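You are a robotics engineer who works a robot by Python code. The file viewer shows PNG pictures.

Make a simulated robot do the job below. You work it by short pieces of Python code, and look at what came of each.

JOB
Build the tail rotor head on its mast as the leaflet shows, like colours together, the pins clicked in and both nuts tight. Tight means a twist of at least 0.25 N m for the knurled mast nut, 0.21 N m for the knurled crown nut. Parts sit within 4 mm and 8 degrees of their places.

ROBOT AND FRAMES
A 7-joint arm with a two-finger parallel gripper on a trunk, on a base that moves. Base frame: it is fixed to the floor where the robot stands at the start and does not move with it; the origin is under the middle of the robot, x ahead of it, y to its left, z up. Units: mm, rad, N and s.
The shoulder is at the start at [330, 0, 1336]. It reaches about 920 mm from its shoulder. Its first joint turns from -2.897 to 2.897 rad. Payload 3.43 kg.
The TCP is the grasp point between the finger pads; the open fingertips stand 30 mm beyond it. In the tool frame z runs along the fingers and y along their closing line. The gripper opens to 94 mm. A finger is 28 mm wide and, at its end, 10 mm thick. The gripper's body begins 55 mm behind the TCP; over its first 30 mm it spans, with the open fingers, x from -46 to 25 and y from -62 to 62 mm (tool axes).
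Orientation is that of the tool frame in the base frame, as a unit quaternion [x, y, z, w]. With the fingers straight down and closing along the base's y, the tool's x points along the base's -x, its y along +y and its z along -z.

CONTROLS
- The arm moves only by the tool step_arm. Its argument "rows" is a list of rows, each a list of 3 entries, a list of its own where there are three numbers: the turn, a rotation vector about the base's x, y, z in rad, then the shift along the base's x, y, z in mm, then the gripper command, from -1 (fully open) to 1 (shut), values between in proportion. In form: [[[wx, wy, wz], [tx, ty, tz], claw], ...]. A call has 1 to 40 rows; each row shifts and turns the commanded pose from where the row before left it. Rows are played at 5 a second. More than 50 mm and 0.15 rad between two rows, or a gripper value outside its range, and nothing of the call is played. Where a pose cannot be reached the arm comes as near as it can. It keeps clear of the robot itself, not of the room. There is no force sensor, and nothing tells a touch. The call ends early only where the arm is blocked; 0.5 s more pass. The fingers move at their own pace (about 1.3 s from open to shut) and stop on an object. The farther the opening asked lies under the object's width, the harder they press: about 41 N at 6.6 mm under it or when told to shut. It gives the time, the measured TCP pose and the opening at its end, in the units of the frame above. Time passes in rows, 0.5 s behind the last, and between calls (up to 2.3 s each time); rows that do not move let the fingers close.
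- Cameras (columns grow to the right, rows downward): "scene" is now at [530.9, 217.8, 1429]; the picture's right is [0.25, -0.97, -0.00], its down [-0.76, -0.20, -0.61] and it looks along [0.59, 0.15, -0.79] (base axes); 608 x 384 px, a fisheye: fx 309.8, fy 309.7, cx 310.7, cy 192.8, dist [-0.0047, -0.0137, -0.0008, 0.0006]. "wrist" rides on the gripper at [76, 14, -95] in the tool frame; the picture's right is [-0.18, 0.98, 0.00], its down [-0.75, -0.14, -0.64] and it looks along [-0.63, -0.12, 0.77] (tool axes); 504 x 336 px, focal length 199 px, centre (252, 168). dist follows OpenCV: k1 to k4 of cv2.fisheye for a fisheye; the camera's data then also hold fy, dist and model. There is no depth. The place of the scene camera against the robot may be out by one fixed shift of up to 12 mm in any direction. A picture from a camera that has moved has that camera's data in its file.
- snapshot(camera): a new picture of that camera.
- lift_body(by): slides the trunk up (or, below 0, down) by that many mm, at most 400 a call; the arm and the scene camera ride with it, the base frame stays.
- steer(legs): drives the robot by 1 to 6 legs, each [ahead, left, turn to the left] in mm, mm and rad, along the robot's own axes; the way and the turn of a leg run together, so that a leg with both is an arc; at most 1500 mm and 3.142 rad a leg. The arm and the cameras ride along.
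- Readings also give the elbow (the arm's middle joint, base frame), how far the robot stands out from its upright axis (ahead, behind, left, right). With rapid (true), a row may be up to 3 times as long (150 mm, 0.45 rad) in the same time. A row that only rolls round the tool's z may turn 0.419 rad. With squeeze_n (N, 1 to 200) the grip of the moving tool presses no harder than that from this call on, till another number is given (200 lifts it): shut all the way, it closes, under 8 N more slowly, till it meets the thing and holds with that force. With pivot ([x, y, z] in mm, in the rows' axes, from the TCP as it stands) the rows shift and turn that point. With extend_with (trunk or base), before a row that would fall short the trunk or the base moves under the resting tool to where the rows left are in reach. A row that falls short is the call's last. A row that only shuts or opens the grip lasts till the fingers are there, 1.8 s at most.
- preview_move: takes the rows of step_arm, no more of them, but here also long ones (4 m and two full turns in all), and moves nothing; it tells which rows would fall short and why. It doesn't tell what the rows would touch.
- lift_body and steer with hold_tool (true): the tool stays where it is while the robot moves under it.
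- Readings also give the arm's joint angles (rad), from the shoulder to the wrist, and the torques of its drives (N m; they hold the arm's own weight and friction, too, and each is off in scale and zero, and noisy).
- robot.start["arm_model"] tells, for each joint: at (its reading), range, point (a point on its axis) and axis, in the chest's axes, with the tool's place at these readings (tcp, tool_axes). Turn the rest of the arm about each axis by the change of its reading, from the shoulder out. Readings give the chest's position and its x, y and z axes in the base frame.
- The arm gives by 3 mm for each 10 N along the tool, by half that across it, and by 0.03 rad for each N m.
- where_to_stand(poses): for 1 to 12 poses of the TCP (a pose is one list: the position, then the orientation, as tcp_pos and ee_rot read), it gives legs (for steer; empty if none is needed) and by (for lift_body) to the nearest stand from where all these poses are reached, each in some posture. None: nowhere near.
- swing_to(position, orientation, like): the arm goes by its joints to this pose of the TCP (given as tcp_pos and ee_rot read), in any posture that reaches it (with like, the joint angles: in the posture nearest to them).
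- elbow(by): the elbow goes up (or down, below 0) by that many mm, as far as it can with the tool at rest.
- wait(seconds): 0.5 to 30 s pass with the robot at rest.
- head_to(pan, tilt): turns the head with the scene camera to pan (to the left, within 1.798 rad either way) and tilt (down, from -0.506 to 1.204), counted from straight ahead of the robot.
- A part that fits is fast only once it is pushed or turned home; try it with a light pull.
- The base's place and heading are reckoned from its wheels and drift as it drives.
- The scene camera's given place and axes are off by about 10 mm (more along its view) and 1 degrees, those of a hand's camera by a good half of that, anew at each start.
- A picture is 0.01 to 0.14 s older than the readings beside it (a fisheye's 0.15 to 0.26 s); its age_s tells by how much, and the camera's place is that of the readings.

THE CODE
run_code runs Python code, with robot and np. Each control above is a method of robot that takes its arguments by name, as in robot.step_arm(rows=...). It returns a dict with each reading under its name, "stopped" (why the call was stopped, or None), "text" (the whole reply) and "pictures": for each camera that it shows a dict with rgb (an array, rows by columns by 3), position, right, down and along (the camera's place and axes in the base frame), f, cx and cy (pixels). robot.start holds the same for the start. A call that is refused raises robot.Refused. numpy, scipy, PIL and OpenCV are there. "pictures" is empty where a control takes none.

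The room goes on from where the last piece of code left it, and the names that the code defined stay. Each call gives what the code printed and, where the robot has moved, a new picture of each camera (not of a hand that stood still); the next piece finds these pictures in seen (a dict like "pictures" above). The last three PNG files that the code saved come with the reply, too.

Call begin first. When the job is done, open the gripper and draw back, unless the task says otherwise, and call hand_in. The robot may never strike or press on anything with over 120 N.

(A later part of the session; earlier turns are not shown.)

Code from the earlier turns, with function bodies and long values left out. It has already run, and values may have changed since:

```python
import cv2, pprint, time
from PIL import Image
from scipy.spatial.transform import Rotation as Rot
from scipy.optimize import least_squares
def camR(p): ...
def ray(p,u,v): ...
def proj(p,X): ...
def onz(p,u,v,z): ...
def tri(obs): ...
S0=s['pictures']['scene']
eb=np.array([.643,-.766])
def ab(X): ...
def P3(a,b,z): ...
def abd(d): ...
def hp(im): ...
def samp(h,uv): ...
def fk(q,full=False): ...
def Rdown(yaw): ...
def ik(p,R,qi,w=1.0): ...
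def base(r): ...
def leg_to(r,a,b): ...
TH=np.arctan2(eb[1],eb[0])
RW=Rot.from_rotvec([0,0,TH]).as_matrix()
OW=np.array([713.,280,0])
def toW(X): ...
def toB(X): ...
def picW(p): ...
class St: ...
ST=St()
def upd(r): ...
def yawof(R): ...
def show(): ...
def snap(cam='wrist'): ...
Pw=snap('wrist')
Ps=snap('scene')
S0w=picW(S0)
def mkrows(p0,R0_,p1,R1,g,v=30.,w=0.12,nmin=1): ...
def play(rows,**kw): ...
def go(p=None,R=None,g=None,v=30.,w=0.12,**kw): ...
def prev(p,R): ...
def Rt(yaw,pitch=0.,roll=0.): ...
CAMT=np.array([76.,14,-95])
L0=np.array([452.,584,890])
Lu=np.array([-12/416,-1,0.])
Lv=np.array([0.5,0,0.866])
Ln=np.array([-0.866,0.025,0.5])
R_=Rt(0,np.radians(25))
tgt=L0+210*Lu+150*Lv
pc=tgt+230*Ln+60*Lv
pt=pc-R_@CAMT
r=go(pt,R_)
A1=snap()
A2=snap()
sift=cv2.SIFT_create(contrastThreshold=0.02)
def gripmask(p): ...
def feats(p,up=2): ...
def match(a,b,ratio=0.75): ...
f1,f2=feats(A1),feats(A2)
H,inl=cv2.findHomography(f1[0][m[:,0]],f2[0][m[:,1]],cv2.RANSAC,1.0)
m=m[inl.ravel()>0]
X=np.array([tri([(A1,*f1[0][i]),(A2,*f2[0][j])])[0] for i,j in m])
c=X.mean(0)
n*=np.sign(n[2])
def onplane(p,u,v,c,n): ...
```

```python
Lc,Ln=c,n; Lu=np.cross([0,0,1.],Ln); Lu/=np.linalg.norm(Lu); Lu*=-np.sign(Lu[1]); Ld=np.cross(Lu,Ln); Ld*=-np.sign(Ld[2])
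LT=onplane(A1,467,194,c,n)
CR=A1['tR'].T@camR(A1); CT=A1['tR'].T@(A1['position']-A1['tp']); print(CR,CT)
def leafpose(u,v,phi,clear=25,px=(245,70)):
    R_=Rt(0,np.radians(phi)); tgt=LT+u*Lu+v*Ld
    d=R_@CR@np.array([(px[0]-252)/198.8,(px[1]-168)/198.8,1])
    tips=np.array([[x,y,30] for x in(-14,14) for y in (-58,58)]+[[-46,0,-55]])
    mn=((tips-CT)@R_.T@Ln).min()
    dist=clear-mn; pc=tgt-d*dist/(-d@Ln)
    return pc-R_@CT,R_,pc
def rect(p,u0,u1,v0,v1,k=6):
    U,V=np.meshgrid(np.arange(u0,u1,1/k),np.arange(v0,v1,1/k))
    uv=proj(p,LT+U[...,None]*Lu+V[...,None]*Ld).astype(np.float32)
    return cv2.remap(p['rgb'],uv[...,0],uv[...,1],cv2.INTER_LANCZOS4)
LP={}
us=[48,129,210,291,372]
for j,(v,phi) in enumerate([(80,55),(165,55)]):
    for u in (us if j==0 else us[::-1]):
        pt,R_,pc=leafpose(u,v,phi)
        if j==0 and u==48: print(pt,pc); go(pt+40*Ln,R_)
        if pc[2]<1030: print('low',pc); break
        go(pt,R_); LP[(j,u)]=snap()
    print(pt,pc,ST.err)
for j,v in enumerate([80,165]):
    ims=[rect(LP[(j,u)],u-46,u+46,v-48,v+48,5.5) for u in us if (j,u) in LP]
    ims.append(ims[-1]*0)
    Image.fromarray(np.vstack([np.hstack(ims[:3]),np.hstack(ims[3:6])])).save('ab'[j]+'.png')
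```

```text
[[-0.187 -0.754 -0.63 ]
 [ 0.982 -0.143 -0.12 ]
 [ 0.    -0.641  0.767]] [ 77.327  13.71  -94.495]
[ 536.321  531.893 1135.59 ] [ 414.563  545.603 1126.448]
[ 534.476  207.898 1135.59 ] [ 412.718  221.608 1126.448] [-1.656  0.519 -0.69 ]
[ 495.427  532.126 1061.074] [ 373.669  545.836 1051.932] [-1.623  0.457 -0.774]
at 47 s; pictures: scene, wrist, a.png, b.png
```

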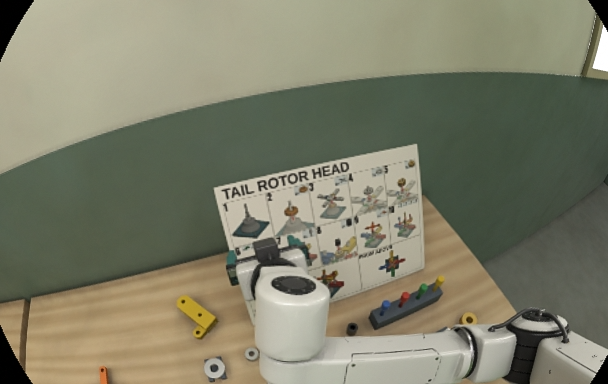

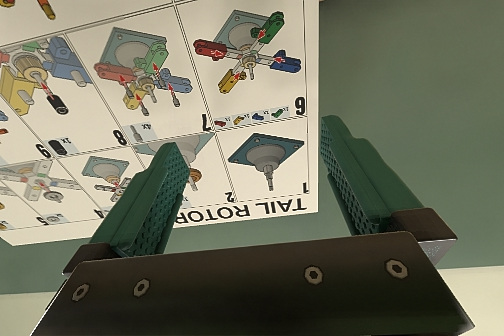

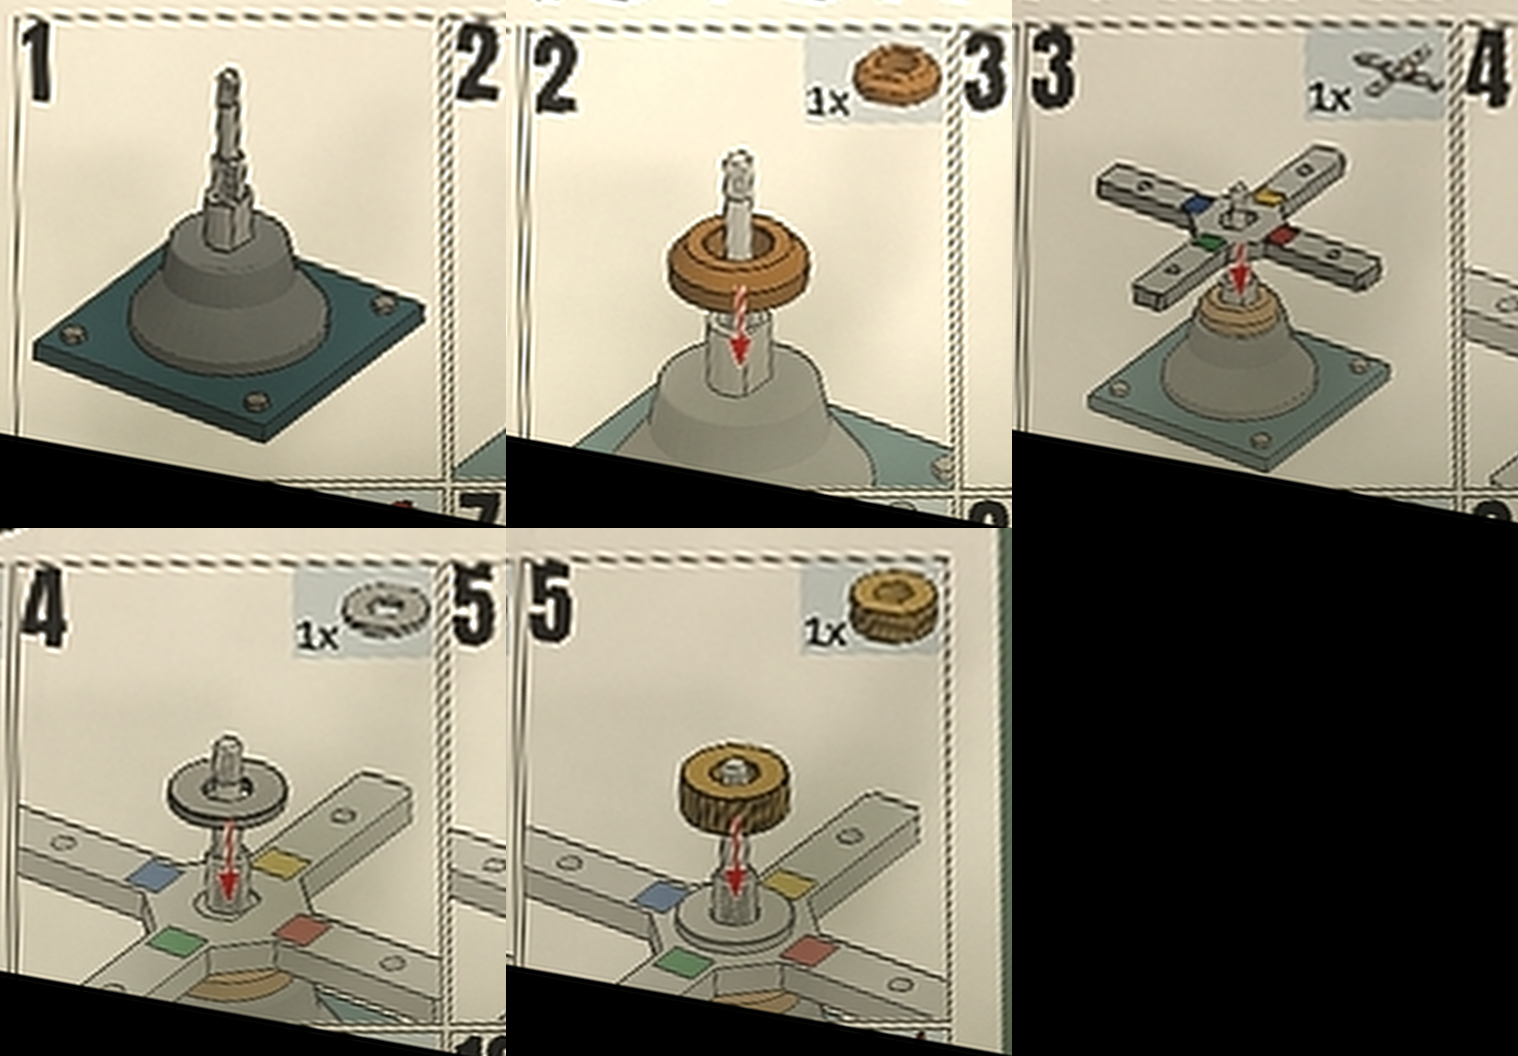

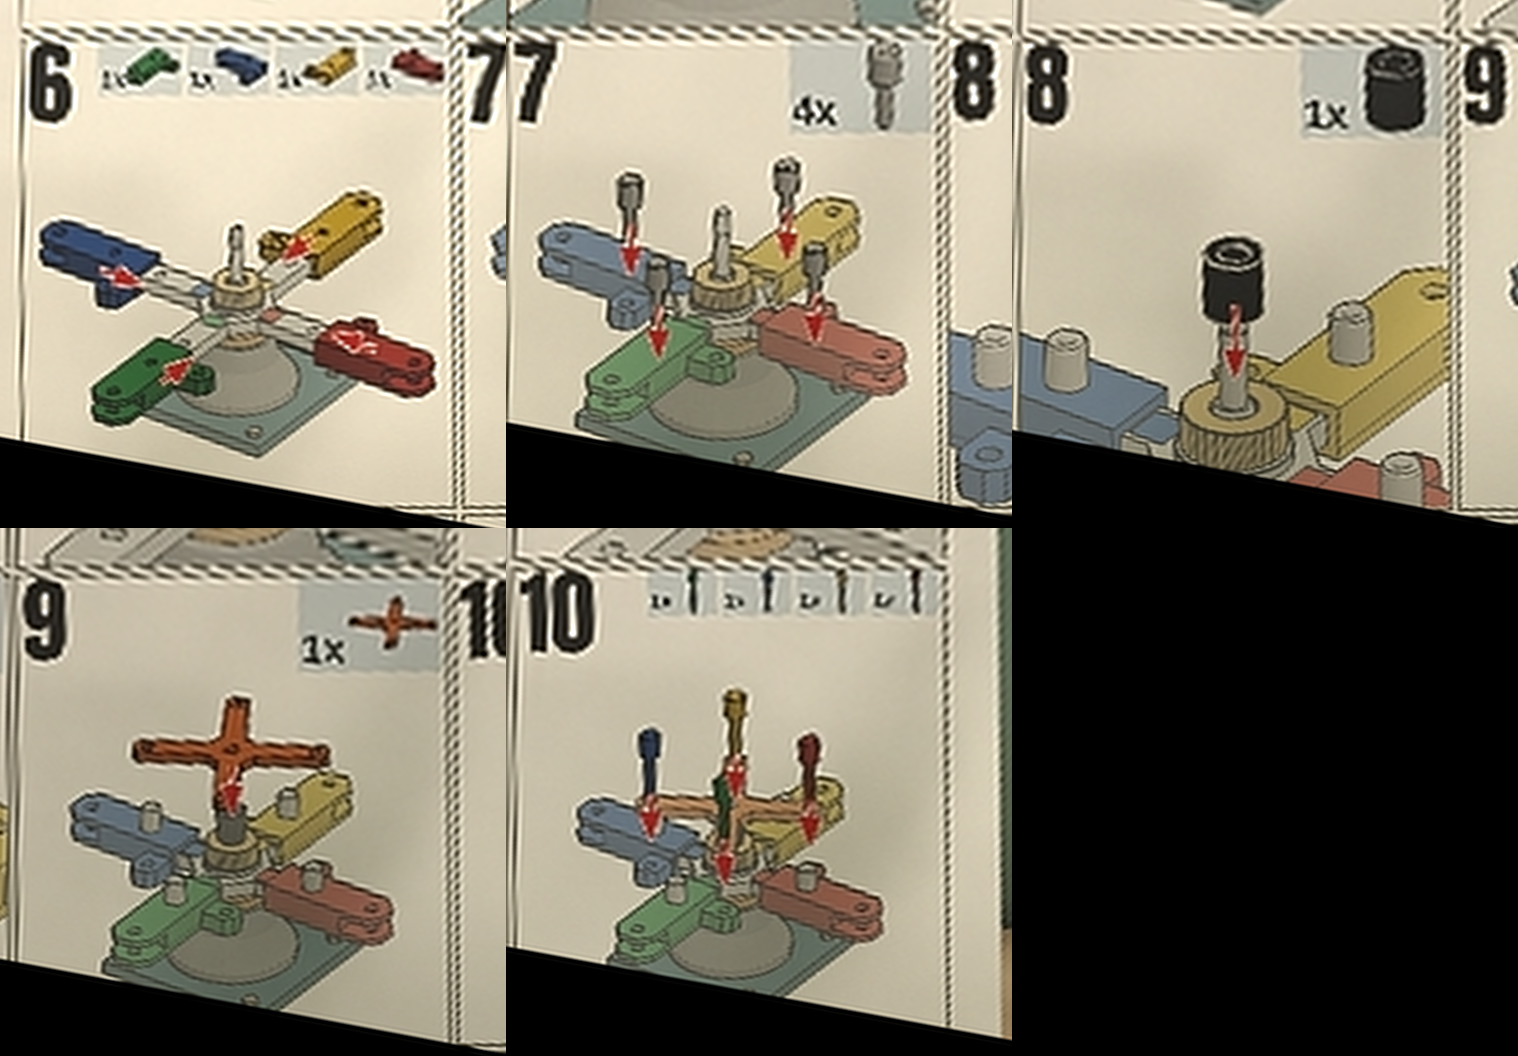

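```python
for u in (48,170,330):
    pt,R_,pc=leafpose(u,250,38,clear=28,px=(245,62)); print(pt,pc)
    if pc[2]<1015 or pt[2]<1000: print('low'); break
    go(pt,R_); LP[(2,u)]=snap()
Image.fromarray(np.hstack([rect(LP[(2,48)],0,95,200,295,7),rect(LP[(2,170)],115,225,200,295,7)])).save('a.png')
Image.fromarray(rect(LP[(2,330)],250,410,200,295,9)).save('b.png')
go(ST.p+[-60,0,100])
```

```text
[ 461.959  532.901 1009.948] [ 342.848  546.61  1036.804]
[ 461.264  410.903 1009.948] [ 342.153  424.612 1036.804]
[ 460.353  250.905 1009.948] [ 341.242  264.615 1036.804]
at 53 s; pictures: scene, wrist, a.png, b.png
```

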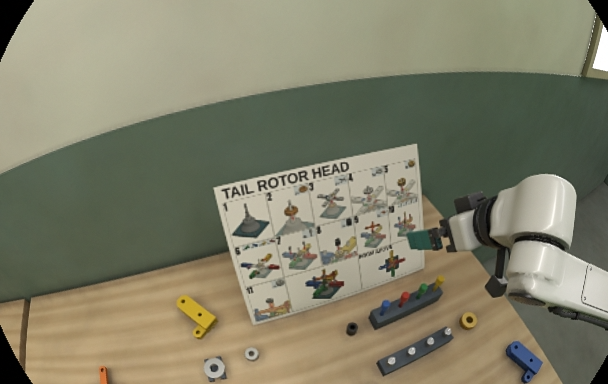

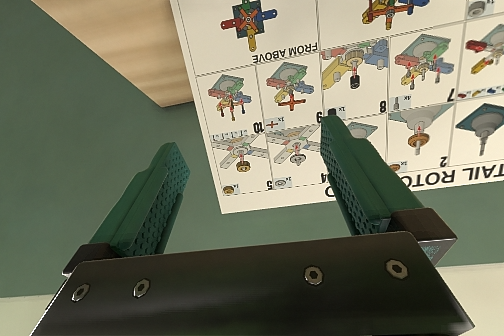

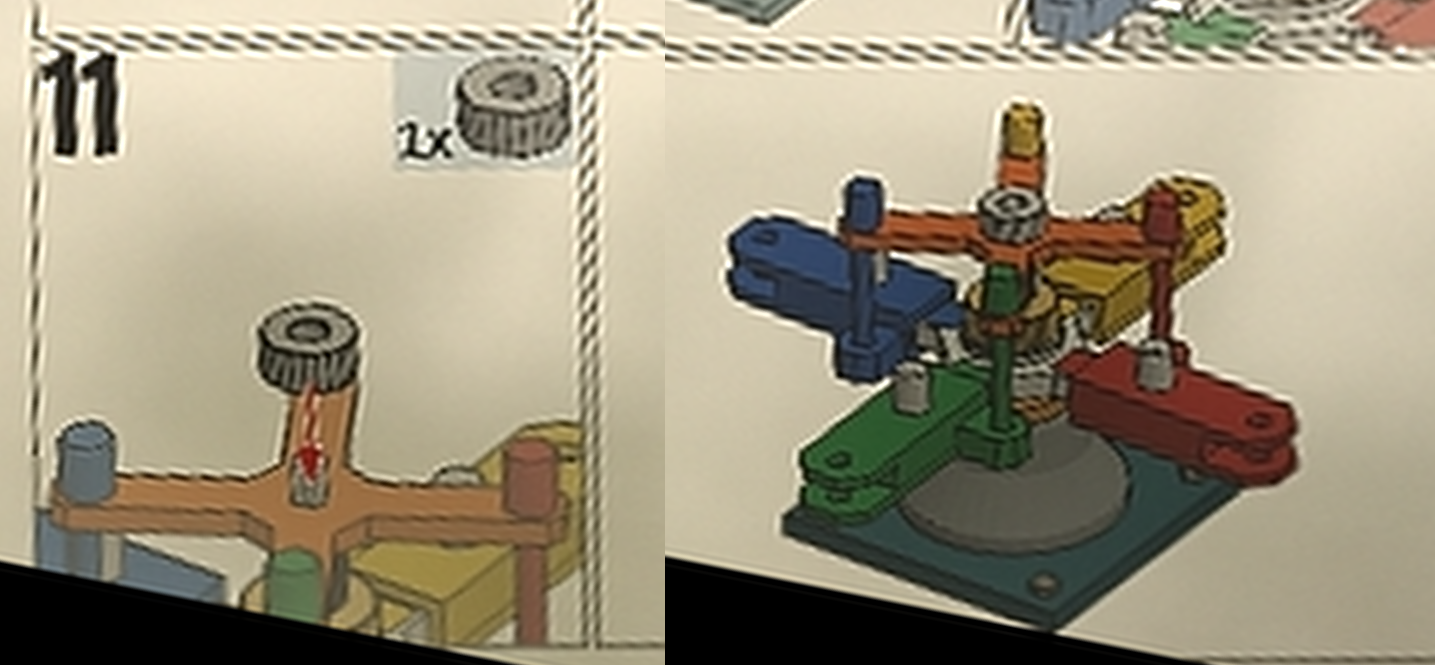

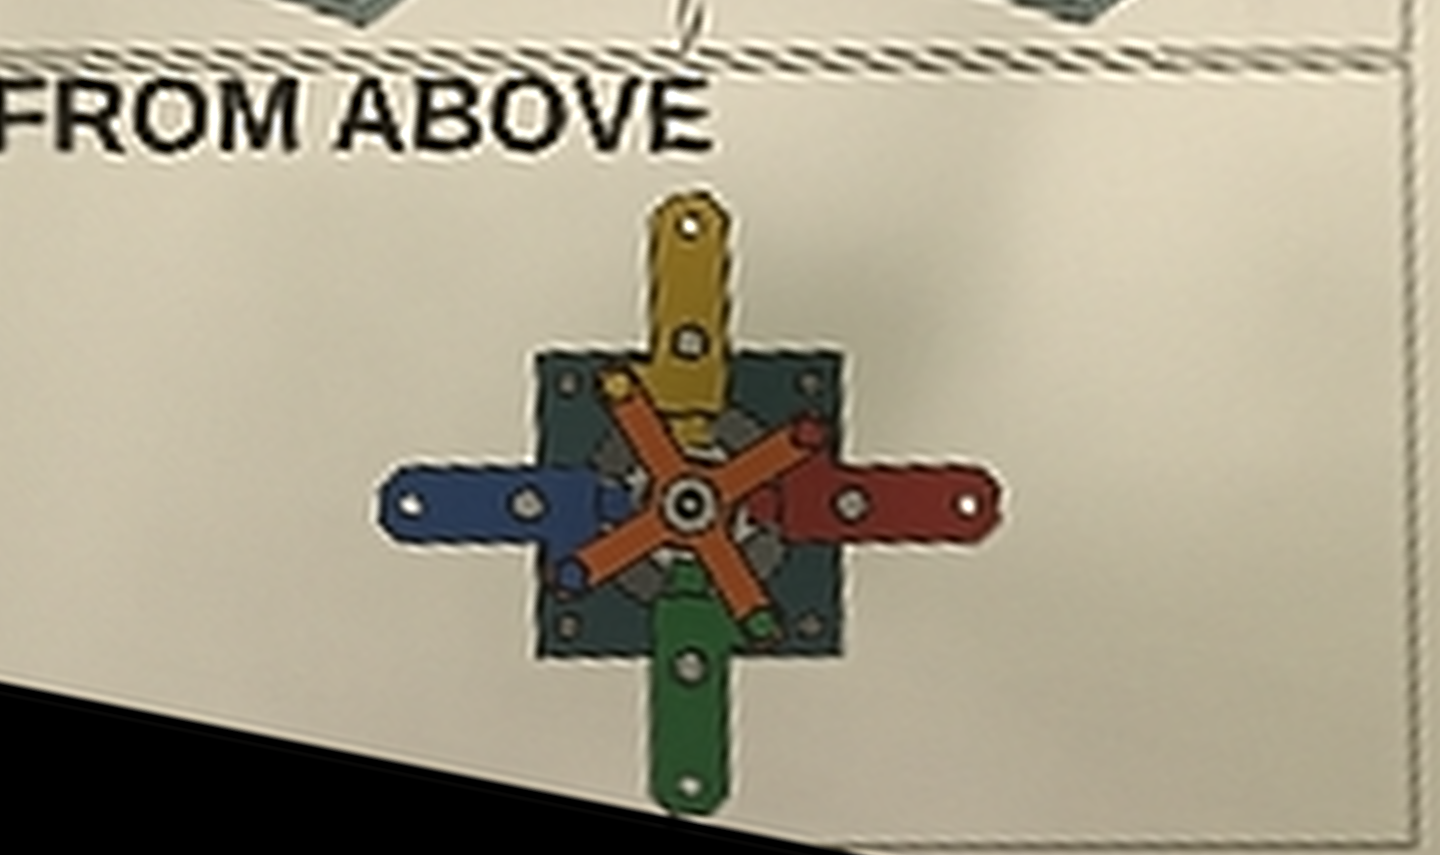

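```python
robot.head_to(pan=0.3,tilt=1.2)
go([300,250,1100],Rt(0))
SV=[]
for x,y in [(300,250),(260,400),(300,560),(330,700),(380,840),(250,880),(200,700)]:
    go([x,y,1100],Rt(0)); SV.append(snap()); print(ST.err,ST.q)
def grid(ims,n):
    ims=list(ims)
    while len(ims)%n: ims.append(ims[0]*0)
    return np.vstack([np.hstack(ims[i:i+n]) for i in range(0,len(ims),n)])
def save(im,name='a.png'): Image.fromarray(np.ascontiguousarray(im)).save(name)
save(grid([p['rgb'] for p in SV],3))
```

```text
[-0.669  1.136 -1.2  ] [ 1.515  1.332 -1.787  2.438  1.253 -1.616  0.937]
[ 20.037 -73.394   0.6  ] [ 1.424  0.963 -1.693  2.56   1.122 -2.009  1.077]
[-0.366  0.704  0.2  ] [ 0.637  1.285 -1.752  2.419  1.248 -1.674  1.798]
[-2.07   0.023 -1.   ] [ 0.232  1.279 -1.635  2.075  1.286 -1.651  1.845]
[ 1.795 -0.84  -0.1  ] [-0.18   1.332 -1.539  1.499  1.33  -1.583  1.677]
[ 0.659 -1.395  1.3  ] [-0.291  1.297 -1.555  1.726  1.299 -1.628  2.012]
[ 0.07  -0.492 -1.4  ] [ 0.171  1.232 -1.714  2.382  1.237 -1.714  2.206]
at 68 s; pictures: scene, wrist, a.png
```

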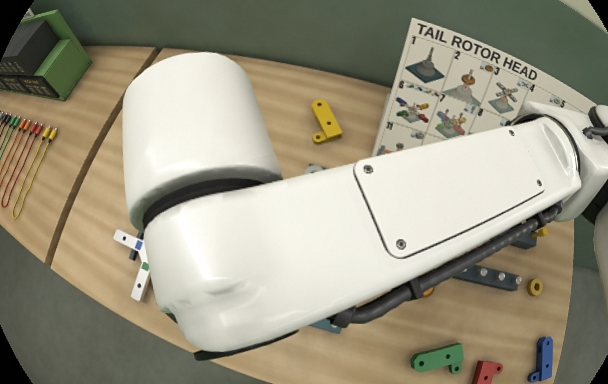

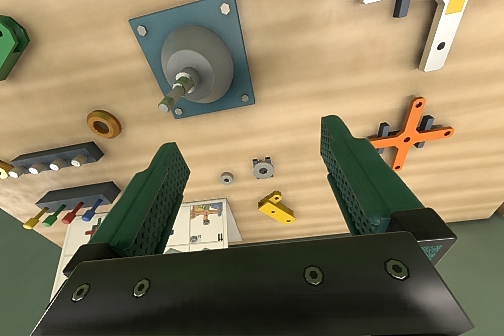

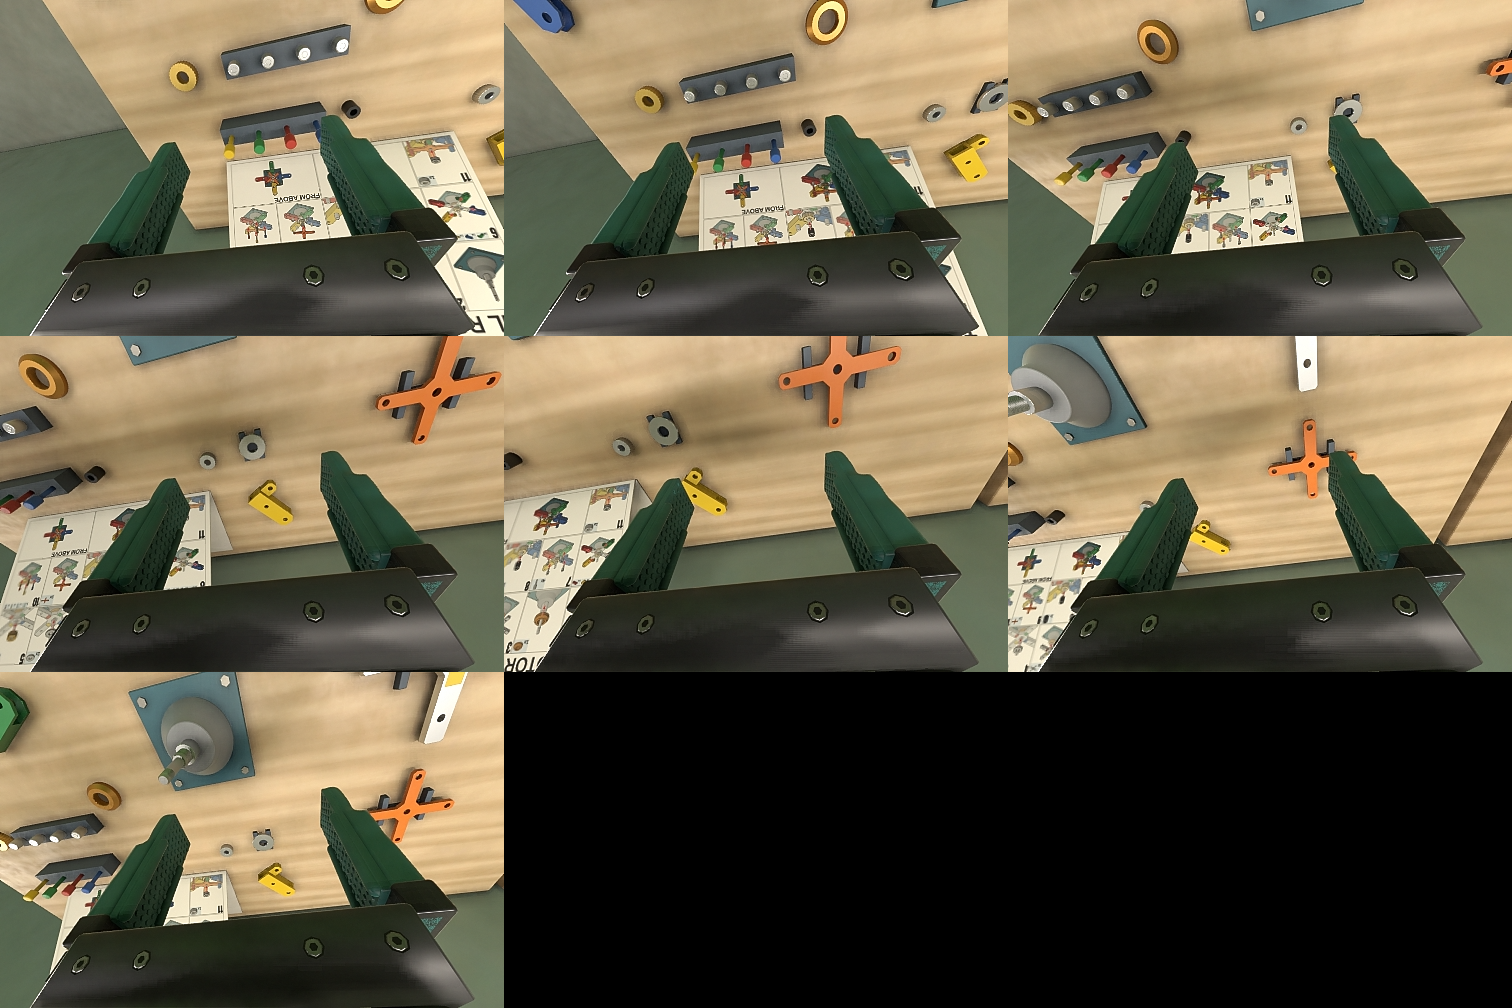

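```python
def go(p=None,R=None,g=None,v=30.,w=0.12,**kw):
    if g is not None: ST.g=g
    p=ST.p if p is None else np.asarray(p,float); R=ST.R if R is None else R
    r=play(mkrows(ST.p,ST.R,p,R,ST.g,v,w),**kw)
    ST.err=ST.p-p; ST.rerr=Rot.from_matrix(ST.R@R.T).as_rotvec()
    if np.linalg.norm(ST.err)>6 or np.linalg.norm(ST.rerr)>0.04:
        raise RuntimeError('short %s %s\n%s'%(ST.err,ST.rerr,r['text'][:400]))
    return r
for p in list(LP.values())+SV:
    print(p['tR'].T@(p['position']-p['tp']), 1000*Rot.from_matrix(CR.T@p['tR'].T@camR(p)).as_rotvec(),p['age_s'])
print(ST.r['text'])
print(tri([(SV[6],163,108),(SV[5],-5,69)]))
print(ST.r['pictures'].keys())
```

```text
[ 76.187  14.651 -94.741] [-2.214  1.227 -2.44 ] 0.121
[ 77.004  14.486 -94.083] [-3.206  1.52  -2.126] 0.109
[ 77.02   12.72  -95.769] [-2.297  3.804 -2.121] 0.098
[ 78.426  12.823 -93.925] [ 0.442  5.004 -1.975] 0.119
[ 75.836  13.731 -93.526] [-1.41   1.174 -2.428] 0.124
[ 74.368  12.807 -93.952] [-0.14   0.921 -1.102] 0.129
[ 77.027  13.651 -94.123] [-1.006  1.8   -2.336] 0.118
[ 76.115  13.568 -95.976] [-2.141  3.681 -0.289] 0.123
[ 76.133  13.486 -95.476] [-1.352  0.717 -0.367] 0.127
[ 76.149  12.986 -94.774] [-0.457 -0.522 -3.323] 0.099
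[ 74.368  12.055 -94.566] [-1.834  2.648 -0.947] 0.104
[ 76.233  12.532 -93.731] [-1.057  2.715  0.587] 0.098
[ 75.874  13.613 -95.135] [-0.151  3.741 -2.763] 0.107
[ 75.536  13.785 -96.226] [ 0.83   1.328 -3.96 ] 0.115
[ 76.328  14.665 -94.958] [ 1.103  0.721 -1.826] 0.117
[ 76.91   11.715 -96.119] [ 0.161  2.109 -0.07 ] 0.101
[ 76.176  13.014 -95.498] [ 0.488  3.267 -2.331] 0.127
[ 76.674  13.734 -94.9  ] [-1.125  1.439 -1.895] 0.102
[ 77.347  13.699 -95.648] [ 1.391  2.27  -2.556] 0.109
[ 75.767  13.998 -96.797] [ 2.061  2.62  -2.652] 0.12
time_s: 67.8
tcp_pos: [1377.4, 576.5, 1098.6]
ee_rot: [0.419, 0.908, 0.002, -0.001]
width: 94.2
joint angles: [0.171, 1.232, -1.714, 2.382, 1.237, -1.714, 2.206]
joint torques: [-3.58, 18.74, 8.7, 2.29, -0.77, -0.02, 0.08]
elbow: [1206.0, 282.2, 1272.0]
joints allow a turn about the tool's z of: [0.873, -5.411]
trunk travel left (down, up): [-593.0, 17.0]
robot x, y, heading: [785.6, 812.3, -0.866]
stands out: [762.0, 450.0, 362.0, 336.0]
chest position: [998.4, 561.6, 1397.5]
chest axes: [[0.6448, -0.7644, -0.0002], [0.7644, 0.6448, -0.0001], [0.0002, -0.0001, 1.0]]
head pan, tilt: [0.302, 1.201]
(array([187.645, 599.464, 965.516]), [array([  1.6, -12. ]), array([ 0.5, 13. ])])
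dict_keys([])
at 68 s; pictures: none, as the robot has not moved
```

```python
ST.cp=ST.p.copy(); ST.cR=ST.R.copy()
def go(p=None,R=None,g=None,v=30.,w=0.12,tol=6,extra=0,**kw):
    if g is not None: ST.g=g
    p=ST.cp if p is None else np.asarray(p,float); R=ST.cR if R is None else R
    rows=mkrows(ST.cp,ST.cR,p,R,ST.g,v,w)+[[[0,0,0],[0,0,0],float(ST.g)]]*extra
    r=play(rows,**kw)
    ST.cp=p.copy(); ST.cR=R.copy()
    ST.err=ST.p-p; ST.rerr=Rot.from_matrix(ST.R@R.T).as_rotvec()
    if r.get('stopped') or np.linalg.norm(ST.err)>tol or np.linalg.norm(ST.rerr)>0.05:
        raise RuntimeError('short %s %s\n%s'%(ST.err,ST.rerr,r['text'][:500]))
    return r
def resync(): ST.cp=ST.p.copy(); ST.cR=ST.R.copy()
def prev(p,R): return robot.preview_move(rows=mkrows(ST.cp,ST.cR,p,R,ST.g,100,0.4))['text']
def snap(cam='wrist'):
    r=robot.snapshot(camera=cam)
    p=picW(r['pictures'][cam]); p['tp']=ST.p.copy(); p['tR']=ST.R.copy(); p['cp']=ST.cp.copy(); p['cR']=ST.cR.copy(); p['w']=ST.w; p['cam']=cam; p['q']=ST.q.copy()
    return p
go([380,560,1130],Rt(0))
CAL=[]
for pos,yaw,pit,rol in [((430,470,1130),-25,10,0),((440,470,1110),-55,5,0),((450,440,1100),-85,0,15),((440,400,1080),-40,20,0),((450,400,1130),0,30,0),((430,380,1080),0,45,0),((440,360,1080),0,10,0),((420,360,1050),10,0,0),((450,330,1130),30,25,0),((450,300,1100),55,10,0),((450,280,1100),85,0,-15),((440,300,1070),40,0,0),((400,330,1150),0,35,0),((440,330,1100),0,20,-20),((440,400,1100),0,20,20)]:
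    R_=Rt(*np.radians([yaw,pit,rol]))
    t=prev(np.array(pos,float),R_)
    if 'every row' not in t: print(pos,t); continue
    go(pos,R_,extra=2); CAL.append(snap()); print(ST.err,1000*ST.rerr,(ST.p-Lc)@Ln)
save(grid([cv2.resize(p['rgb'],None,fx=.6,fy=.6,interpolation=cv2.INTER_AREA) for p in CAL],5))
```

```text
[0.694 1.709 0.2  ] [1.031 4.725 1.238] 146.33678248697817
[-0.779  1.602  0.6  ] [ 1.455  0.766 -8.163] 129.4313184012865
[-0.824  1.311  2.6  ] [ 5.83   2.02  -7.317] 116.70405224717439
[-0.952  2.027 -0.1  ] [-3.178  3.481  1.859] 114.4650775378446
[0.877 1.498 0.6  ] [ 1.48  -0.471 -1.635] 128.48534675067404
[1.269 2.183 1.3  ] [ 1.841  0.24  -0.803] 121.85899488326342
[0.747 1.433 1.6  ] [ 1.781  5.231 -1.716] 113.59160038228211
[-0.696  2.329  1.2  ] [ 2.731 -0.732 -6.263] 117.76812534690598
[0.319 1.463 0.4  ] [ 1.632  1.493 -4.857] 128.5289970386916
[ 1.324  1.243 -0.4  ] [-1.006 -1.143 -1.212] 112.67824928663018
[ 0.925 -1.009  1.6  ] [ 0.228  1.072 -2.622] 113.87993956852077
[0.862 0.755 0.   ] [ 1.414 -1.414 -3.9  ] 107.60662510661366
[1.7   0.626 1.5  ] [ 1.809 -5.251 -4.516] 181.29779046168113
[ 1.759 -0.491  0.1  ] [ 4.551  1.982 -6.071] 121.44545404642132
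[2.308 0.466 0.3  ] [-0.898  0.365 -3.62 ] 121.41473292116228
at 94 s; pictures: scene, wrist, a.png
```

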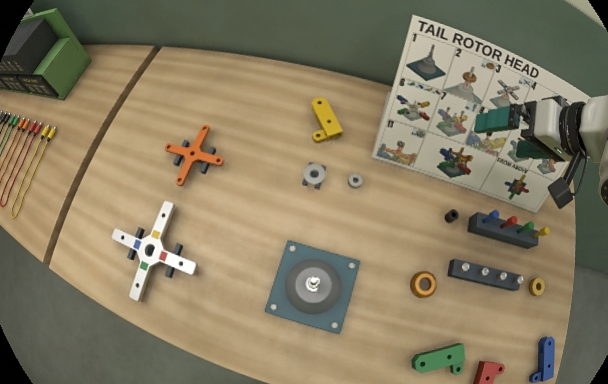

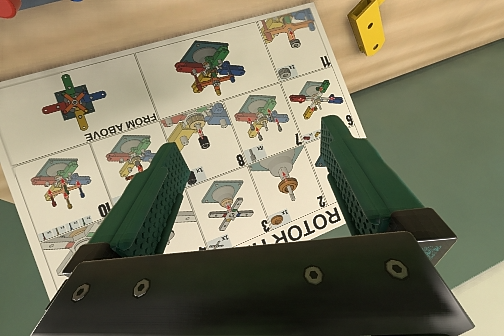

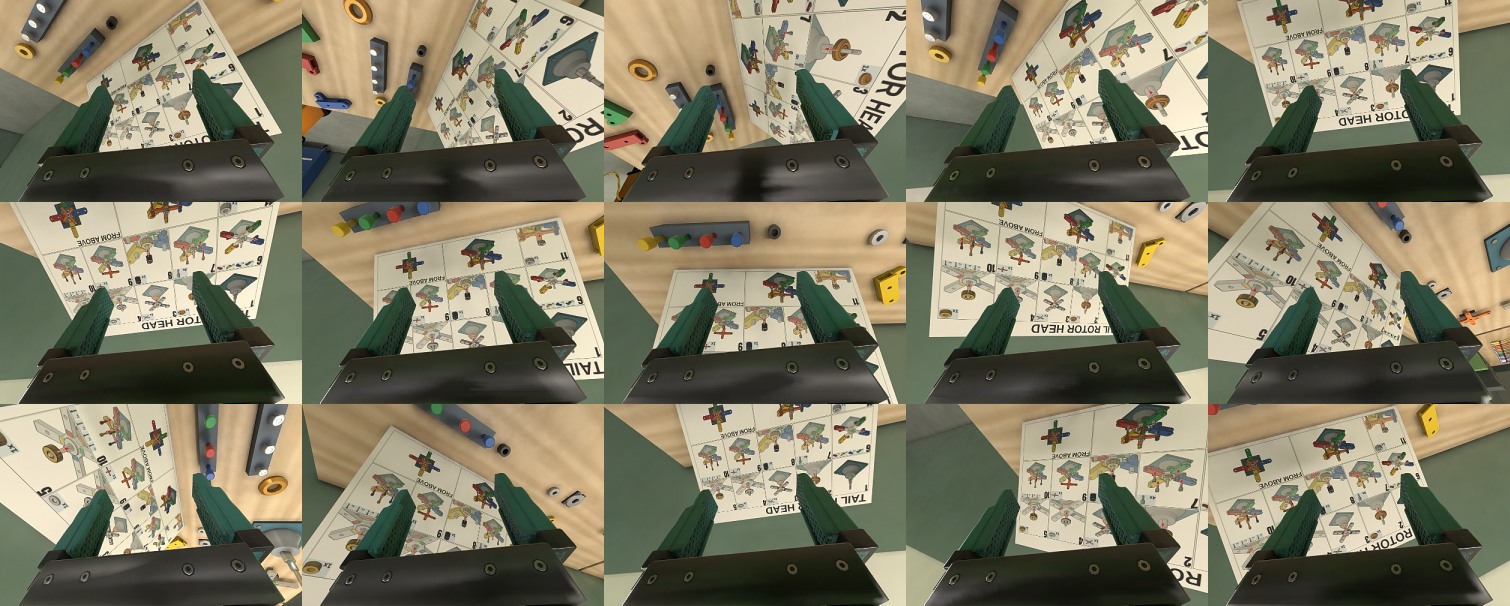

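```python
from scipy.sparse import lil_matrix
VIEWS=CAL+list(LP.values())
K_=1.5
def rectm(p):
    U,V=np.meshgrid(np.arange(0,420,1/K_),np.arange(0,297,1/K_))
    X=LT+U[...,None]*Lu+V[...,None]*Ld
    uv=proj(p,X).astype(np.float32); dep=(X-p['position'])@p['along']
    g=cv2.remap(cv2.cvtColor(p['rgb'],cv2.COLOR_RGB2GRAY).astype(np.float32),uv[...,0],uv[...,1],cv2.INTER_CUBIC)
    m=cv2.remap(gripmask(p),uv[...,0],uv[...,1],cv2.INTER_NEAREST)*(dep>20)
    J=np.abs(np.gradient(uv[...,0],axis=1)*np.gradient(uv[...,1],axis=0)-np.gradient(uv[...,0],axis=0)*np.gradient(uv[...,1],axis=1))
    m=m*(J*K_**2>0.3)
    return cv2.GaussianBlur(g,(0,0),1.0),cv2.erode(m.astype(np.uint8),np.ones((29,29),np.uint8))
RM=[rectm(p) for p in VIEWS]
tracks=[]; taken=np.zeros(RM[0][0].shape,np.uint8); h=12; sr=14
for k in [12,4,5,6,13,14,8,7]:
    g,m=RM[k]; mm=m.copy(); mm[taken>0]=0; mm[:h+sr+1]=0; mm[-h-sr-1:]=0; mm[:,:h+sr+1]=0; mm[:,-h-sr-1:]=0
    cs=cv2.goodFeaturesToTrack(g,120,0.05,16,mask=mm,blockSize=9)
    if cs is None: continue
    for x,y in cs[:,0].astype(int):
        cv2.circle(taken,(int(x),int(y)),14,255,-1); T=g[y-h:y+h+1,x-h:x+h+1]; obs=[]
        for j,(g2,m2) in enumerate(RM):
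            if not m2[y,x]: continue
            c_=cv2.matchTemplate(g2[y-h-sr:y+h+sr+1,x-h-sr:x+h+sr+1],T,cv2.TM_CCOEFF_NORMED)
            iy,ix=np.unravel_index(c_.argmax(),c_.shape)
            if c_[iy,ix]<0.92 or min(ix,iy)==0 or max(ix,iy)==2*sr: continue
            Hh=np.array([[c_[iy,ix+1]-2*c_[iy,ix]+c_[iy,ix-1],0],[0,c_[iy+1,ix]-2*c_[iy,ix]+c_[iy-1,ix]]]); Hh[0,1]=Hh[1,0]=(c_[iy+1,ix+1]-c_[iy+1,ix-1]-c_[iy-1,ix+1]+c_[iy-1,ix-1])/4
            d=-np.linalg.solve(Hh,[(c_[iy,ix+1]-c_[iy,ix-1])/2,(c_[iy+1,ix]-c_[iy-1,ix])/2])
            if abs(d).max()>1: continue
            u,v=(x+ix-sr+d[0])/K_,(y+iy-sr+d[1])/K_
            obs.append((j,*proj(VIEWS[j],LT+u*Lu+v*Ld)))
        if len(obs)>=4: tracks.append(((x/K_,y/K_),obs))
OB=np.array([(i,)+o for i,(c_,ob) in enumerate(tracks) for o in ob]); print(len(tracks),len(OB),np.bincount(OB[:,1].astype(int)))
ii=OB[:,0].astype(int); jj=OB[:,1].astype(int); nv=len(VIEWS); npt=len(tracks)
CT0=np.array([76.,13.6,-95]); CR0=CR.copy()
TPs=np.array([(p['tp']+p['position']-p['tR']@CT0)/2 for p in VIEWS]); TRs=np.array([p['tR'] for p in VIEWS])
def unpack(x): return x[:6],x[6:11],x[11:14],x[14:14+6*nv].reshape(nv,6),x[14+6*nv:].reshape(npt,2)
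def resid(x):
    e,intr,pl,dv,pts=unpack(x)
    X=LT+pts[:,:1]*Lu+pts[:,1:]*Ld+(pl[0]+pl[1]*(pts[:,:1]-210)/200+pl[2]*(pts[:,1:]-150)/200)*Ln
    Rv=Rot.from_rotvec(dv[:,3:]/1000).as_matrix()@TRs; Pv=TPs+dv[:,:3]
    Rc=Rv@CR0@Rot.from_rotvec(e[3:]/1000).as_matrix(); Pc=Pv+Rv@(CT0+e[:3])
    c=np.einsum('ni,nij->nj',X[ii]-Pc[jj],Rc[jj]); xy=c[:,:2]/c[:,2:]; r2=(xy**2).sum(1,keepdims=True)
    uv=(198.8+intr[0])*xy*(1+intr[3]/100*r2+intr[4]/100*r2**2)+[252+intr[1],168+intr[2]]
    return np.r_[((uv-OB[:,2:])/0.2).ravel(),(dv/[.6,.6,.6,2,2,2]).ravel()]
x0=np.r_[np.zeros(14+6*nv),np.array([t[0] for t in tracks]).ravel()]
t0=time.time(); sol=least_squares(resid,x0,loss='soft_l1',max_nfev=25); print(time.time()-t0)
e,intr,pl,dv,pts=unpack(sol.x); sd=np.sqrt(np.diag(np.linalg.pinv(sol.jac.T@sol.jac)))
print(e,intr,pl,'\nsd',sd[:14]); print('rms px',np.median(np.abs(sol.fun[:2*len(OB)]))*0.2*1.48); print(dv.std(0))
for j,p in enumerate(CAL): print(TPs[j]+dv[j,:3]-p['cp'],TPs[j]+dv[j,:3]-p['tp'],1000*Rot.from_matrix(Rot.from_rotvec(dv[j,3:]/1000).as_matrix()@TRs[j]@p['cR'].T).as_rotvec(),dv[j,3:])
```

```text
290 2986 [116  68  65  97 202 181 150  64 190  92  90  69 198 153 177  51  66  76  58  22  68  53 117 131  96 123 113 100]
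20.07625150680542
[-5.378  1.021  6.154  2.688 -4.133 -0.449] [ 0.238 -0.555 -0.188 -0.024 -0.005] [-6.848  0.394  4.364] 
sd [0.822 0.707 1.046 1.003 1.058 0.942 0.119 0.068 0.089 0.048 0.023 1.301 0.193 0.188]
rms px 0.05224028963533328
[1.815 1.77  0.895 1.066 0.481 0.954]
[-0.523  0.258  0.56 ] [-1.217 -1.451  0.36 ] [1.168 4.206 0.085] [ 0.135 -0.518 -1.153]
[-0.979  0.075  0.972] [-0.2   -1.527  0.372] [ 0.963  0.769 -8.277] [-0.492  0.005 -0.113]
[1.545 0.883 1.787] [ 2.369 -0.428 -0.813] [ 6.623  1.424 -8.129] [ 0.79  -0.597 -0.815]
[0.009 1.037 0.81 ] [ 0.961 -0.99   0.91 ] [-3.639  3.226  2.262] [-0.46  -0.254  0.404]
[-0.191  1.309 -0.069] [-1.068 -0.188 -0.669] [ 1.081  0.68  -0.846] [-0.397  1.151  0.79 ]
[2.294 1.485 0.934] [ 1.025 -0.698 -0.366] [ 1.259  0.125 -0.474] [-0.581 -0.115  0.329]
[-1.657  1.976  1.41 ] [-2.404  0.544 -0.19 ] [ 0.4    5.141 -0.014] [-1.377 -0.09   1.706]
[-3.17   0.997  1.413] [-2.474 -1.332  0.213] [ 3.138 -0.59  -6.193] [0.407 0.141 0.071]
[-1.157  1.59   0.272] [-1.476  0.127 -0.128] [ 0.057  0.99  -5.165] [-1.576 -0.498 -0.307]
[-2.325  0.279  0.144] [-3.65  -0.964  0.544] [-1.935 -1.478  0.158] [-0.93  -0.335  1.37 ]
[-0.336 -2.165  1.011] [-1.261 -1.156 -0.589] [-1.922 -0.077 -0.231] [-2.15  -1.147  2.392]
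[-3.084 -0.326  0.763] [-3.946 -1.081  0.763] [ 1.863 -1.097 -4.488] [ 0.45   0.317 -0.588]
[2.445 0.762 0.671] [ 0.745  0.136 -0.829] [ 1.28  -4.694 -5.314] [-0.525  0.56  -0.799]
[ 0.143 -1.487 -0.823] [-1.616 -0.996 -0.923] [ 3.592  2.632 -7.137] [-0.958  0.656 -1.064]
[0.18  1.343 1.315] [-2.128  0.877  1.015] [-0.677  0.463 -3.975] [ 0.221  0.097 -0.355]
at 94 s; pictures: none, as the robot has not moved
```

```python
for j,p in enumerate(VIEWS): print(j,TPs[j].round(),dv[j].round(1),(p['tp']-TPs[j]).round(1))
```

```text
0 [ 431.  472. 1130.] [-1.1 -1.3  0.2  0.1 -0.5 -1.2] [ 0.1  0.2 -0.1]
1 [ 440.  471. 1111.] [-1.  -1.3  0.2 -0.5  0.  -0.1] [-0.8  0.3 -0.1]
2 [ 450.  442. 1102.] [ 1.8 -0.7  0.1  0.8 -0.6 -0.8] [-0.6 -0.3  0.9]
3 [ 439.  402. 1080.] [ 0.9 -0.9  0.4 -0.5 -0.3  0.4] [-0.1  0.1 -0.5]
4 [ 451.  401. 1131.] [-1.3  0.2 -1.  -0.4  1.2  0.8] [-0.2  0.4 -0.4]
5 [ 431.  382. 1081.] [ 1.4 -0.  -0.2 -0.6 -0.1  0.3] [0.4 0.7 0.1]
6 [ 441.  362. 1081.] [-2.5  0.3 -0.1 -1.4 -0.1  1.7] [-0.1 -0.2  0.1]
7 [ 419.  362. 1051.] [-2.6 -0.8  0.4  0.4  0.1  0.1] [-0.2  0.6  0.2]
8 [ 450.  332. 1131.] [-1.6 -0.  -0.4 -1.6 -0.5 -0.3] [-0.1 -0.2 -0.3]
9 [ 451.  301. 1100.] [-3.3 -0.5  0.6 -0.9 -0.3  1.4] [0.4 0.5 0.1]
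10 [ 451.  279. 1101.] [-1.  -1.3 -0.1 -2.1 -1.1  2.4] [ 0.2 -0.1  0.5]
11 [ 441.  300. 1070.] [-4.1 -0.6  0.4  0.5  0.3 -0.6] [-0.1  0.5 -0.4]
12 [ 401.  330. 1152.] [ 1.   0.3 -1.2 -0.5  0.6 -0.8] [ 0.2  0.2 -0.3]
13 [ 442.  330. 1100.] [-1.6 -1.7 -0.8 -1.   0.7 -1.1] [ 0.  -0.7  0.2]
14 [ 442.  401. 1100.] [-2.   0.7  0.9  0.2  0.1 -0.4] [ 0.1 -0.2 -0.1]
15 [ 537.  532. 1135.] [ 0.5 -2.9 -1.  -0.1 -0.1 -0.1] [-0.  -0.5  0.2]
16 [ 535.  451. 1135.] [ 0.8 -0.6  0.3  1.4 -0.1 -0.9] [-0.1 -0.4  0.7]
17 [ 536.  371. 1135.] [ 1.  -0.5 -0.3  1.  -0.5  1.1] [0.6 0.4 0.2]
18 [ 535.  287. 1134.] [ 0.4  1.8  0.2 -0.  -0.2  0.8] [0.3 0.4 1.3]
19 [ 533.  208. 1135.] [ 1.3  3.4  0.5 -0.1 -0.1 -0. ] [-0.7 -0.1  0.4]
20 [ 494.  209. 1062.] [ 2.7  2.3  1.5  1.6  0.5 -1.7] [-0.9  0.4 -0.4]
21 [ 494.  288. 1061.] [ 2.7  2.4  2.   0.4 -0.3 -0.4] [-0.1 -0.   0.7]
22 [ 496.  370. 1060.] [ 1.5 -0.7  2.2 -0.9 -0.8 -0.6] [ 0.4  0.  -0.2]
23 [ 494.  452. 1063.] [ 2.2 -4.1  1.1  2.2  0.8  0.2] [ 0.2  0.1 -0.1]
24 [ 494.  532. 1060.] [ 2.1 -2.5  1.2 -0.8  0.2 -1.1] [-0.   0.3  0.1]
25 [ 463.  534. 1010.] [ 0.2 -3.6  1.7  2.6  0.1 -1.1] [-0.8  0.8 -0.3]
26 [ 462.  409. 1010.] [ 0.5 -1.1  1.8  0.4 -0.   0.1] [-0.3  0.5  0.6]
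27 [ 460.  250. 1010.] [ 0.2  2.9  1.  -0.4  0.   1. ] [-0.  -0.  -0.1]
at 94 s; pictures: none, as the robot has not moved
```

```python
def gn(f,x,it=6,eps=1e-4,hub=None,verb=False):
    x=x.copy()
    for _ in range(it):
        r0=f(x); J=np.stack([(f(x+eps*np.eye(1,len(x),k)[0])-r0)/eps for k in range(len(x))],1)
        w=np.ones(len(r0)) if hub is None else 1/np.maximum(1,np.abs(r0)/hub)
        Hs=J.T@(J*w[:,None])+1e-9*np.eye(len(x)); x-=np.linalg.solve(Hs,J.T@(w*r0))
        if verb: print((r0**2).sum(),end=' ')
    return x,np.sqrt(np.diag(np.linalg.inv(Hs))),f(x)
xs,sd,rr=gn(resid,sol.x,6,hub=3,verb=True)
e,intr,pl,dv,pts=unpack(xs)
print('\n',e,intr,pl,'\nsd',sd[:14]); print(dv.std(0))
for j,p in enumerate(CAL): print(TPs[j]+dv[j,:3]-p['cp'],TPs[j]+dv[j,:3]-p['tp'],1000*Rot.from_matrix(Rot.from_rotvec(dv[j,3:]/1000).as_matrix()@TRs[j]@p['cR'].T).as_rotvec(),dv[j,3:])
print(dv[15:])
```

```text
22144.93883475406 21542.25879844303 21651.822104395404 21690.872650962552 21692.603143166853 21677.658430765037 
 [-1.75   3.306 10.897  4.741 -5.39  -0.519] [-0.01  -0.467 -0.496  0.038 -0.032] [-13.363   0.608   4.5  ] 
sd [0.301 0.281 0.357 0.851 0.82  0.745 0.109 0.063 0.081 0.044 0.021 0.353 0.15  0.161]
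[0.446 0.717 0.509 0.946 1.082 1.471]
[0.798 1.98  1.237] [0.104 0.27  1.037] [ 1.288  3.137 -0.445] [ 0.254 -1.587 -1.684]
[-0.199  1.136  1.289] [ 0.58  -0.466  0.689] [ 1.504  1.102 -8.135] [0.051 0.335 0.029]
[-0.319  1.304  1.055] [ 0.505 -0.006 -1.545] [ 5.866  1.672 -8.466] [ 0.034 -0.345 -1.15 ]
[-0.046  1.839  0.861] [ 0.905 -0.188  0.961] [-2.857  2.995  3.416] [ 0.325 -0.483  1.558]
[0.303 1.957 0.857] [-0.575  0.459  0.257] [ 1.554  1.709 -0.646] [0.076 2.179 0.991]
[0.529 1.789 0.468] [-0.74  -0.394 -0.832] [ 1.303  0.748 -0.291] [-0.537  0.508  0.513]
[0.567 1.92  1.261] [-0.179  0.488 -0.339] [ 1.105  4.616 -0.171] [-0.673 -0.616  1.547]
[-0.155  1.283  0.364] [ 0.542 -1.046 -0.836] [ 4.173 -1.567 -5.727] [ 1.44  -0.84   0.535]
[0.416 1.083 1.129] [ 0.097 -0.38   0.729] [ 0.612  0.429 -5.606] [-1.023 -1.061 -0.749]
[0.802 0.723 0.289] [-0.522 -0.519  0.689] [-0.116 -1.747  0.982] [ 0.888 -0.604  2.194]
[0.788 0.215 1.034] [-0.137  1.224 -0.566] [-0.573 -0.336  1.387] [-0.801 -1.407  4.009]
[0.697 0.58  0.212] [-0.165 -0.175  0.212] [ 2.22  -0.202 -5.806] [ 0.81   1.212 -1.905]
[1.488 0.202 2.044] [-0.212 -0.424  0.544] [ 1.259 -3.234 -5.346] [-0.543  2.019 -0.83 ]
[ 1.187  0.053 -0.235] [-0.572  0.544 -0.335] [ 3.872  2.818 -6.929] [-0.677  0.841 -0.855]
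[1.655 0.163 0.776] [-0.652 -0.303  0.476] [-0.564 -0.045 -5.073] [ 0.333 -0.412 -1.453]
[[-0.114  0.137 -1.343 -0.746 -1.133 -0.829]
 [ 0.147  1.023  0.078  0.985  0.361 -1.879]
 [ 0.066 -0.525 -0.539  0.667 -1.526  1.016]
 [-0.495  0.056  0.058  0.098  0.297  1.903]
 [ 0.09   0.431  0.349 -0.475 -0.825 -0.43 ]
 [ 0.818 -0.749  0.171  1.098  1.803 -1.094]
 [ 0.951  0.981  0.527 -0.11   0.04  -0.704]
 [-0.158 -0.708  0.634 -1.341 -1.192 -0.879]
 [ 0.623 -2.511 -0.289  2.027  1.638  0.054]
 [ 0.667  0.719 -0.328 -1.049  1.183 -1.894]
 [-0.355 -0.376  0.033  2.815 -0.575 -1.204]
 [-0.176 -0.354  0.199  0.578  0.257  0.433]
 [-0.469  0.555 -0.653 -0.199 -0.431  2.177]]
at 94 s; pictures: none, as the robot has not moved
```

```python
CTc=CT0+e[:3]; CRc=CR0@Rot.from_rotvec(e[3:]/1000).as_matrix()
_d=[(p['tR'].T@(p['position']-p['tp']),Rot.from_matrix(CR0.T@p['tR'].T@camR(p)).as_rotvec()) for p in VIEWS+SV]
CTn=np.mean([d[0] for d in _d],0); CRn=CR0@Rot.from_rotvec(np.mean([d[1] for d in _d],0)).as_matrix(); print(CTn,CTc)
def setpose(p,P,R):
    p['P']=np.array(P); p['R']=R; Rc=R@CRc
    p['position']=P+R@CTc; p['right'],p['down'],p['along']=Rc.T; p['f']=198.8; p['cx']=251.5; p['cy']=167.5
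    return p
def fixcam(p):
    if 'P2' not in p:
        p['R2']=camR(p)@CRn.T; p['P2']=p['position']-p['R2']@CTn
    R=Rot.from_matrix(np.stack([p['R2'],p['tR']])).mean().as_matrix()
    return setpose(p,(p['P2']+p['tp'])/2,R)
def snap(cam='wrist'):
    r=robot.snapshot(camera=cam)
    p=picW(r['pictures'][cam]); p['tp']=ST.p.copy(); p['tR']=ST.R.copy(); p['cp']=ST.cp.copy(); p['cR']=ST.cR.copy(); p['w']=ST.w; p['cam']=cam; p['q']=ST.q.copy()
    if cam=='wrist': fixcam(p)
    return p
for p in SV: fixcam(p)
print('mast tip',tri([(SV[6],163,108)]+[(SV[6],163,108)]) if 0 else '')
print('bolts',tri([(SV[6],178,112),(SV[3],136,16),(SV[2],253,17),(SV[5],63,101)]),tri([(SV[6],245,98),(SV[5],127,87)]))
def shoulder(): return toW(ST.r['chest position'])
def drive(dx,dy,dth=0.):
    # dx,dy in W axes
    h=base(ST.r)[2]-TH; c_,s_=np.cos(h),np.sin(h)
    B0=toW(np.r_[base(ST.r)[:2],0]); 
    upd(robot.steer(legs=[[float(c_*dx+s_*dy),float(-s_*dx+c_*dy),float(dth)]])); upd(robot.wait(seconds=0.5)); resync()
    print('base',toW(np.r_[base(ST.r)[:2],0]),round(base(ST.r)[2]-TH,3),'shoulder',shoulder())
go([330,560,1120],Rt(0))
drive(-10,-130); show()
```

```text
[ 76.144  13.479 -95.017] [ 74.25   16.906 -84.103]
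mast tip 
bolts (array([237.77 , 572.537, 872.85 ]), [array([ 0.6, -0.5]), array([0.2, 0.7]), array([-0.5, -0.7]), array([-0.3,  0.6])]) (array([238.061, 683.699, 866.499]), [array([-0. ,  0.1]), array([-0. , -0.1])])
base [-373.816  268.747    0.   ] 0.006 shoulder [ -42.276  272.065 1389.5  ]
p [ 321.4  435.2 1121. ] yaw -0.2 z-axis [-0.002  0.004 -1.   ] w 94.2 q [ 0.6   1.52 -1.76  2.35  1.4  -1.47  1.76] t 98.2
at 98 s; pictures: scene, wrist
```

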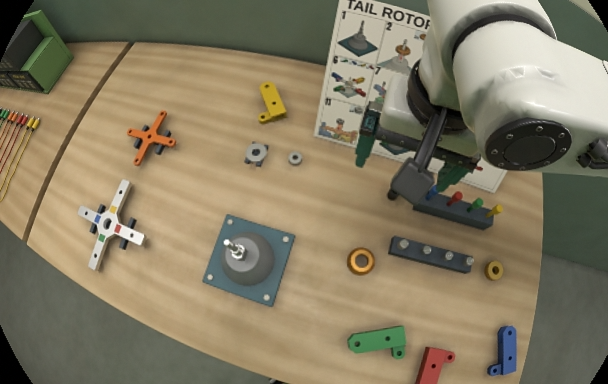

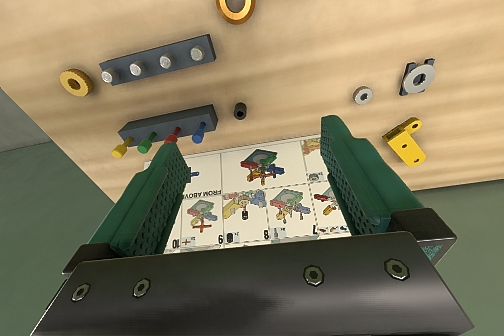

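```python
go([182,628,1100],Rt(0)); a_=snap()
go([182,628,1100],Rt(np.radians(90))); b_=snap(); show()
def crop(p,c,r=60,k=4,pts=None,lines=None,gridstep=10):
    u0,v0=int(round(c[0]))-r,int(round(c[1]))-r
    M=np.array([[k,0,-u0*k+(k-1)/2],[0,k,-v0*k+(k-1)/2]],float)
    im=cv2.warpAffine(p['rgb'],M,(2*r*k,2*r*k),flags=cv2.INTER_CUBIC)
    tf=lambda uv:(np.asarray(uv)-[u0,v0])*k+(k-1)/2
    if gridstep:
        for u in range(-(-u0//gridstep)*gridstep,u0+2*r,gridstep):
            x=int(tf([u,0])[0]); cv2.line(im,(x,0),(x,6),(255,255,0),1)
            if u%(2*gridstep)==0: cv2.putText(im,str(u),(x-12,18),0,0.4,(255,255,255),1)
        for v in range(-(-v0//gridstep)*gridstep,v0+2*r,gridstep):
            y=int(tf([0,v])[1]); cv2.line(im,(0,y),(6,y),(255,255,0),1)
            if v%(2*gridstep)==0: cv2.putText(im,str(v),(8,y+4),0,0.4,(255,255,255),1)
    for L in (lines or []):
        cv2.polylines(im,[np.round(tf(proj(p,L))*16).astype(np.int32)],False,(255,0,255),1,cv2.LINE_AA,4)
    for X in (pts if pts is not None else []):
        x,y=tf(proj(p,X)); cv2.drawMarker(im,(int(round(x)),int(round(y))),(0,255,255),cv2.MARKER_CROSS,7,1)
    return im
save(np.hstack([crop(p,(235,85),85,4) for p in (a_,b_)]))
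```

```text
p [ 182.   627.9 1099.2] yaw 90.2 z-axis [-0.004 -0.001 -1.   ] w 94.2 q [-0.03  1.52 -1.83  2.25  1.37 -1.4   0.73] t 103.5
at 103 s; pictures: scene, wrist, a.png
```

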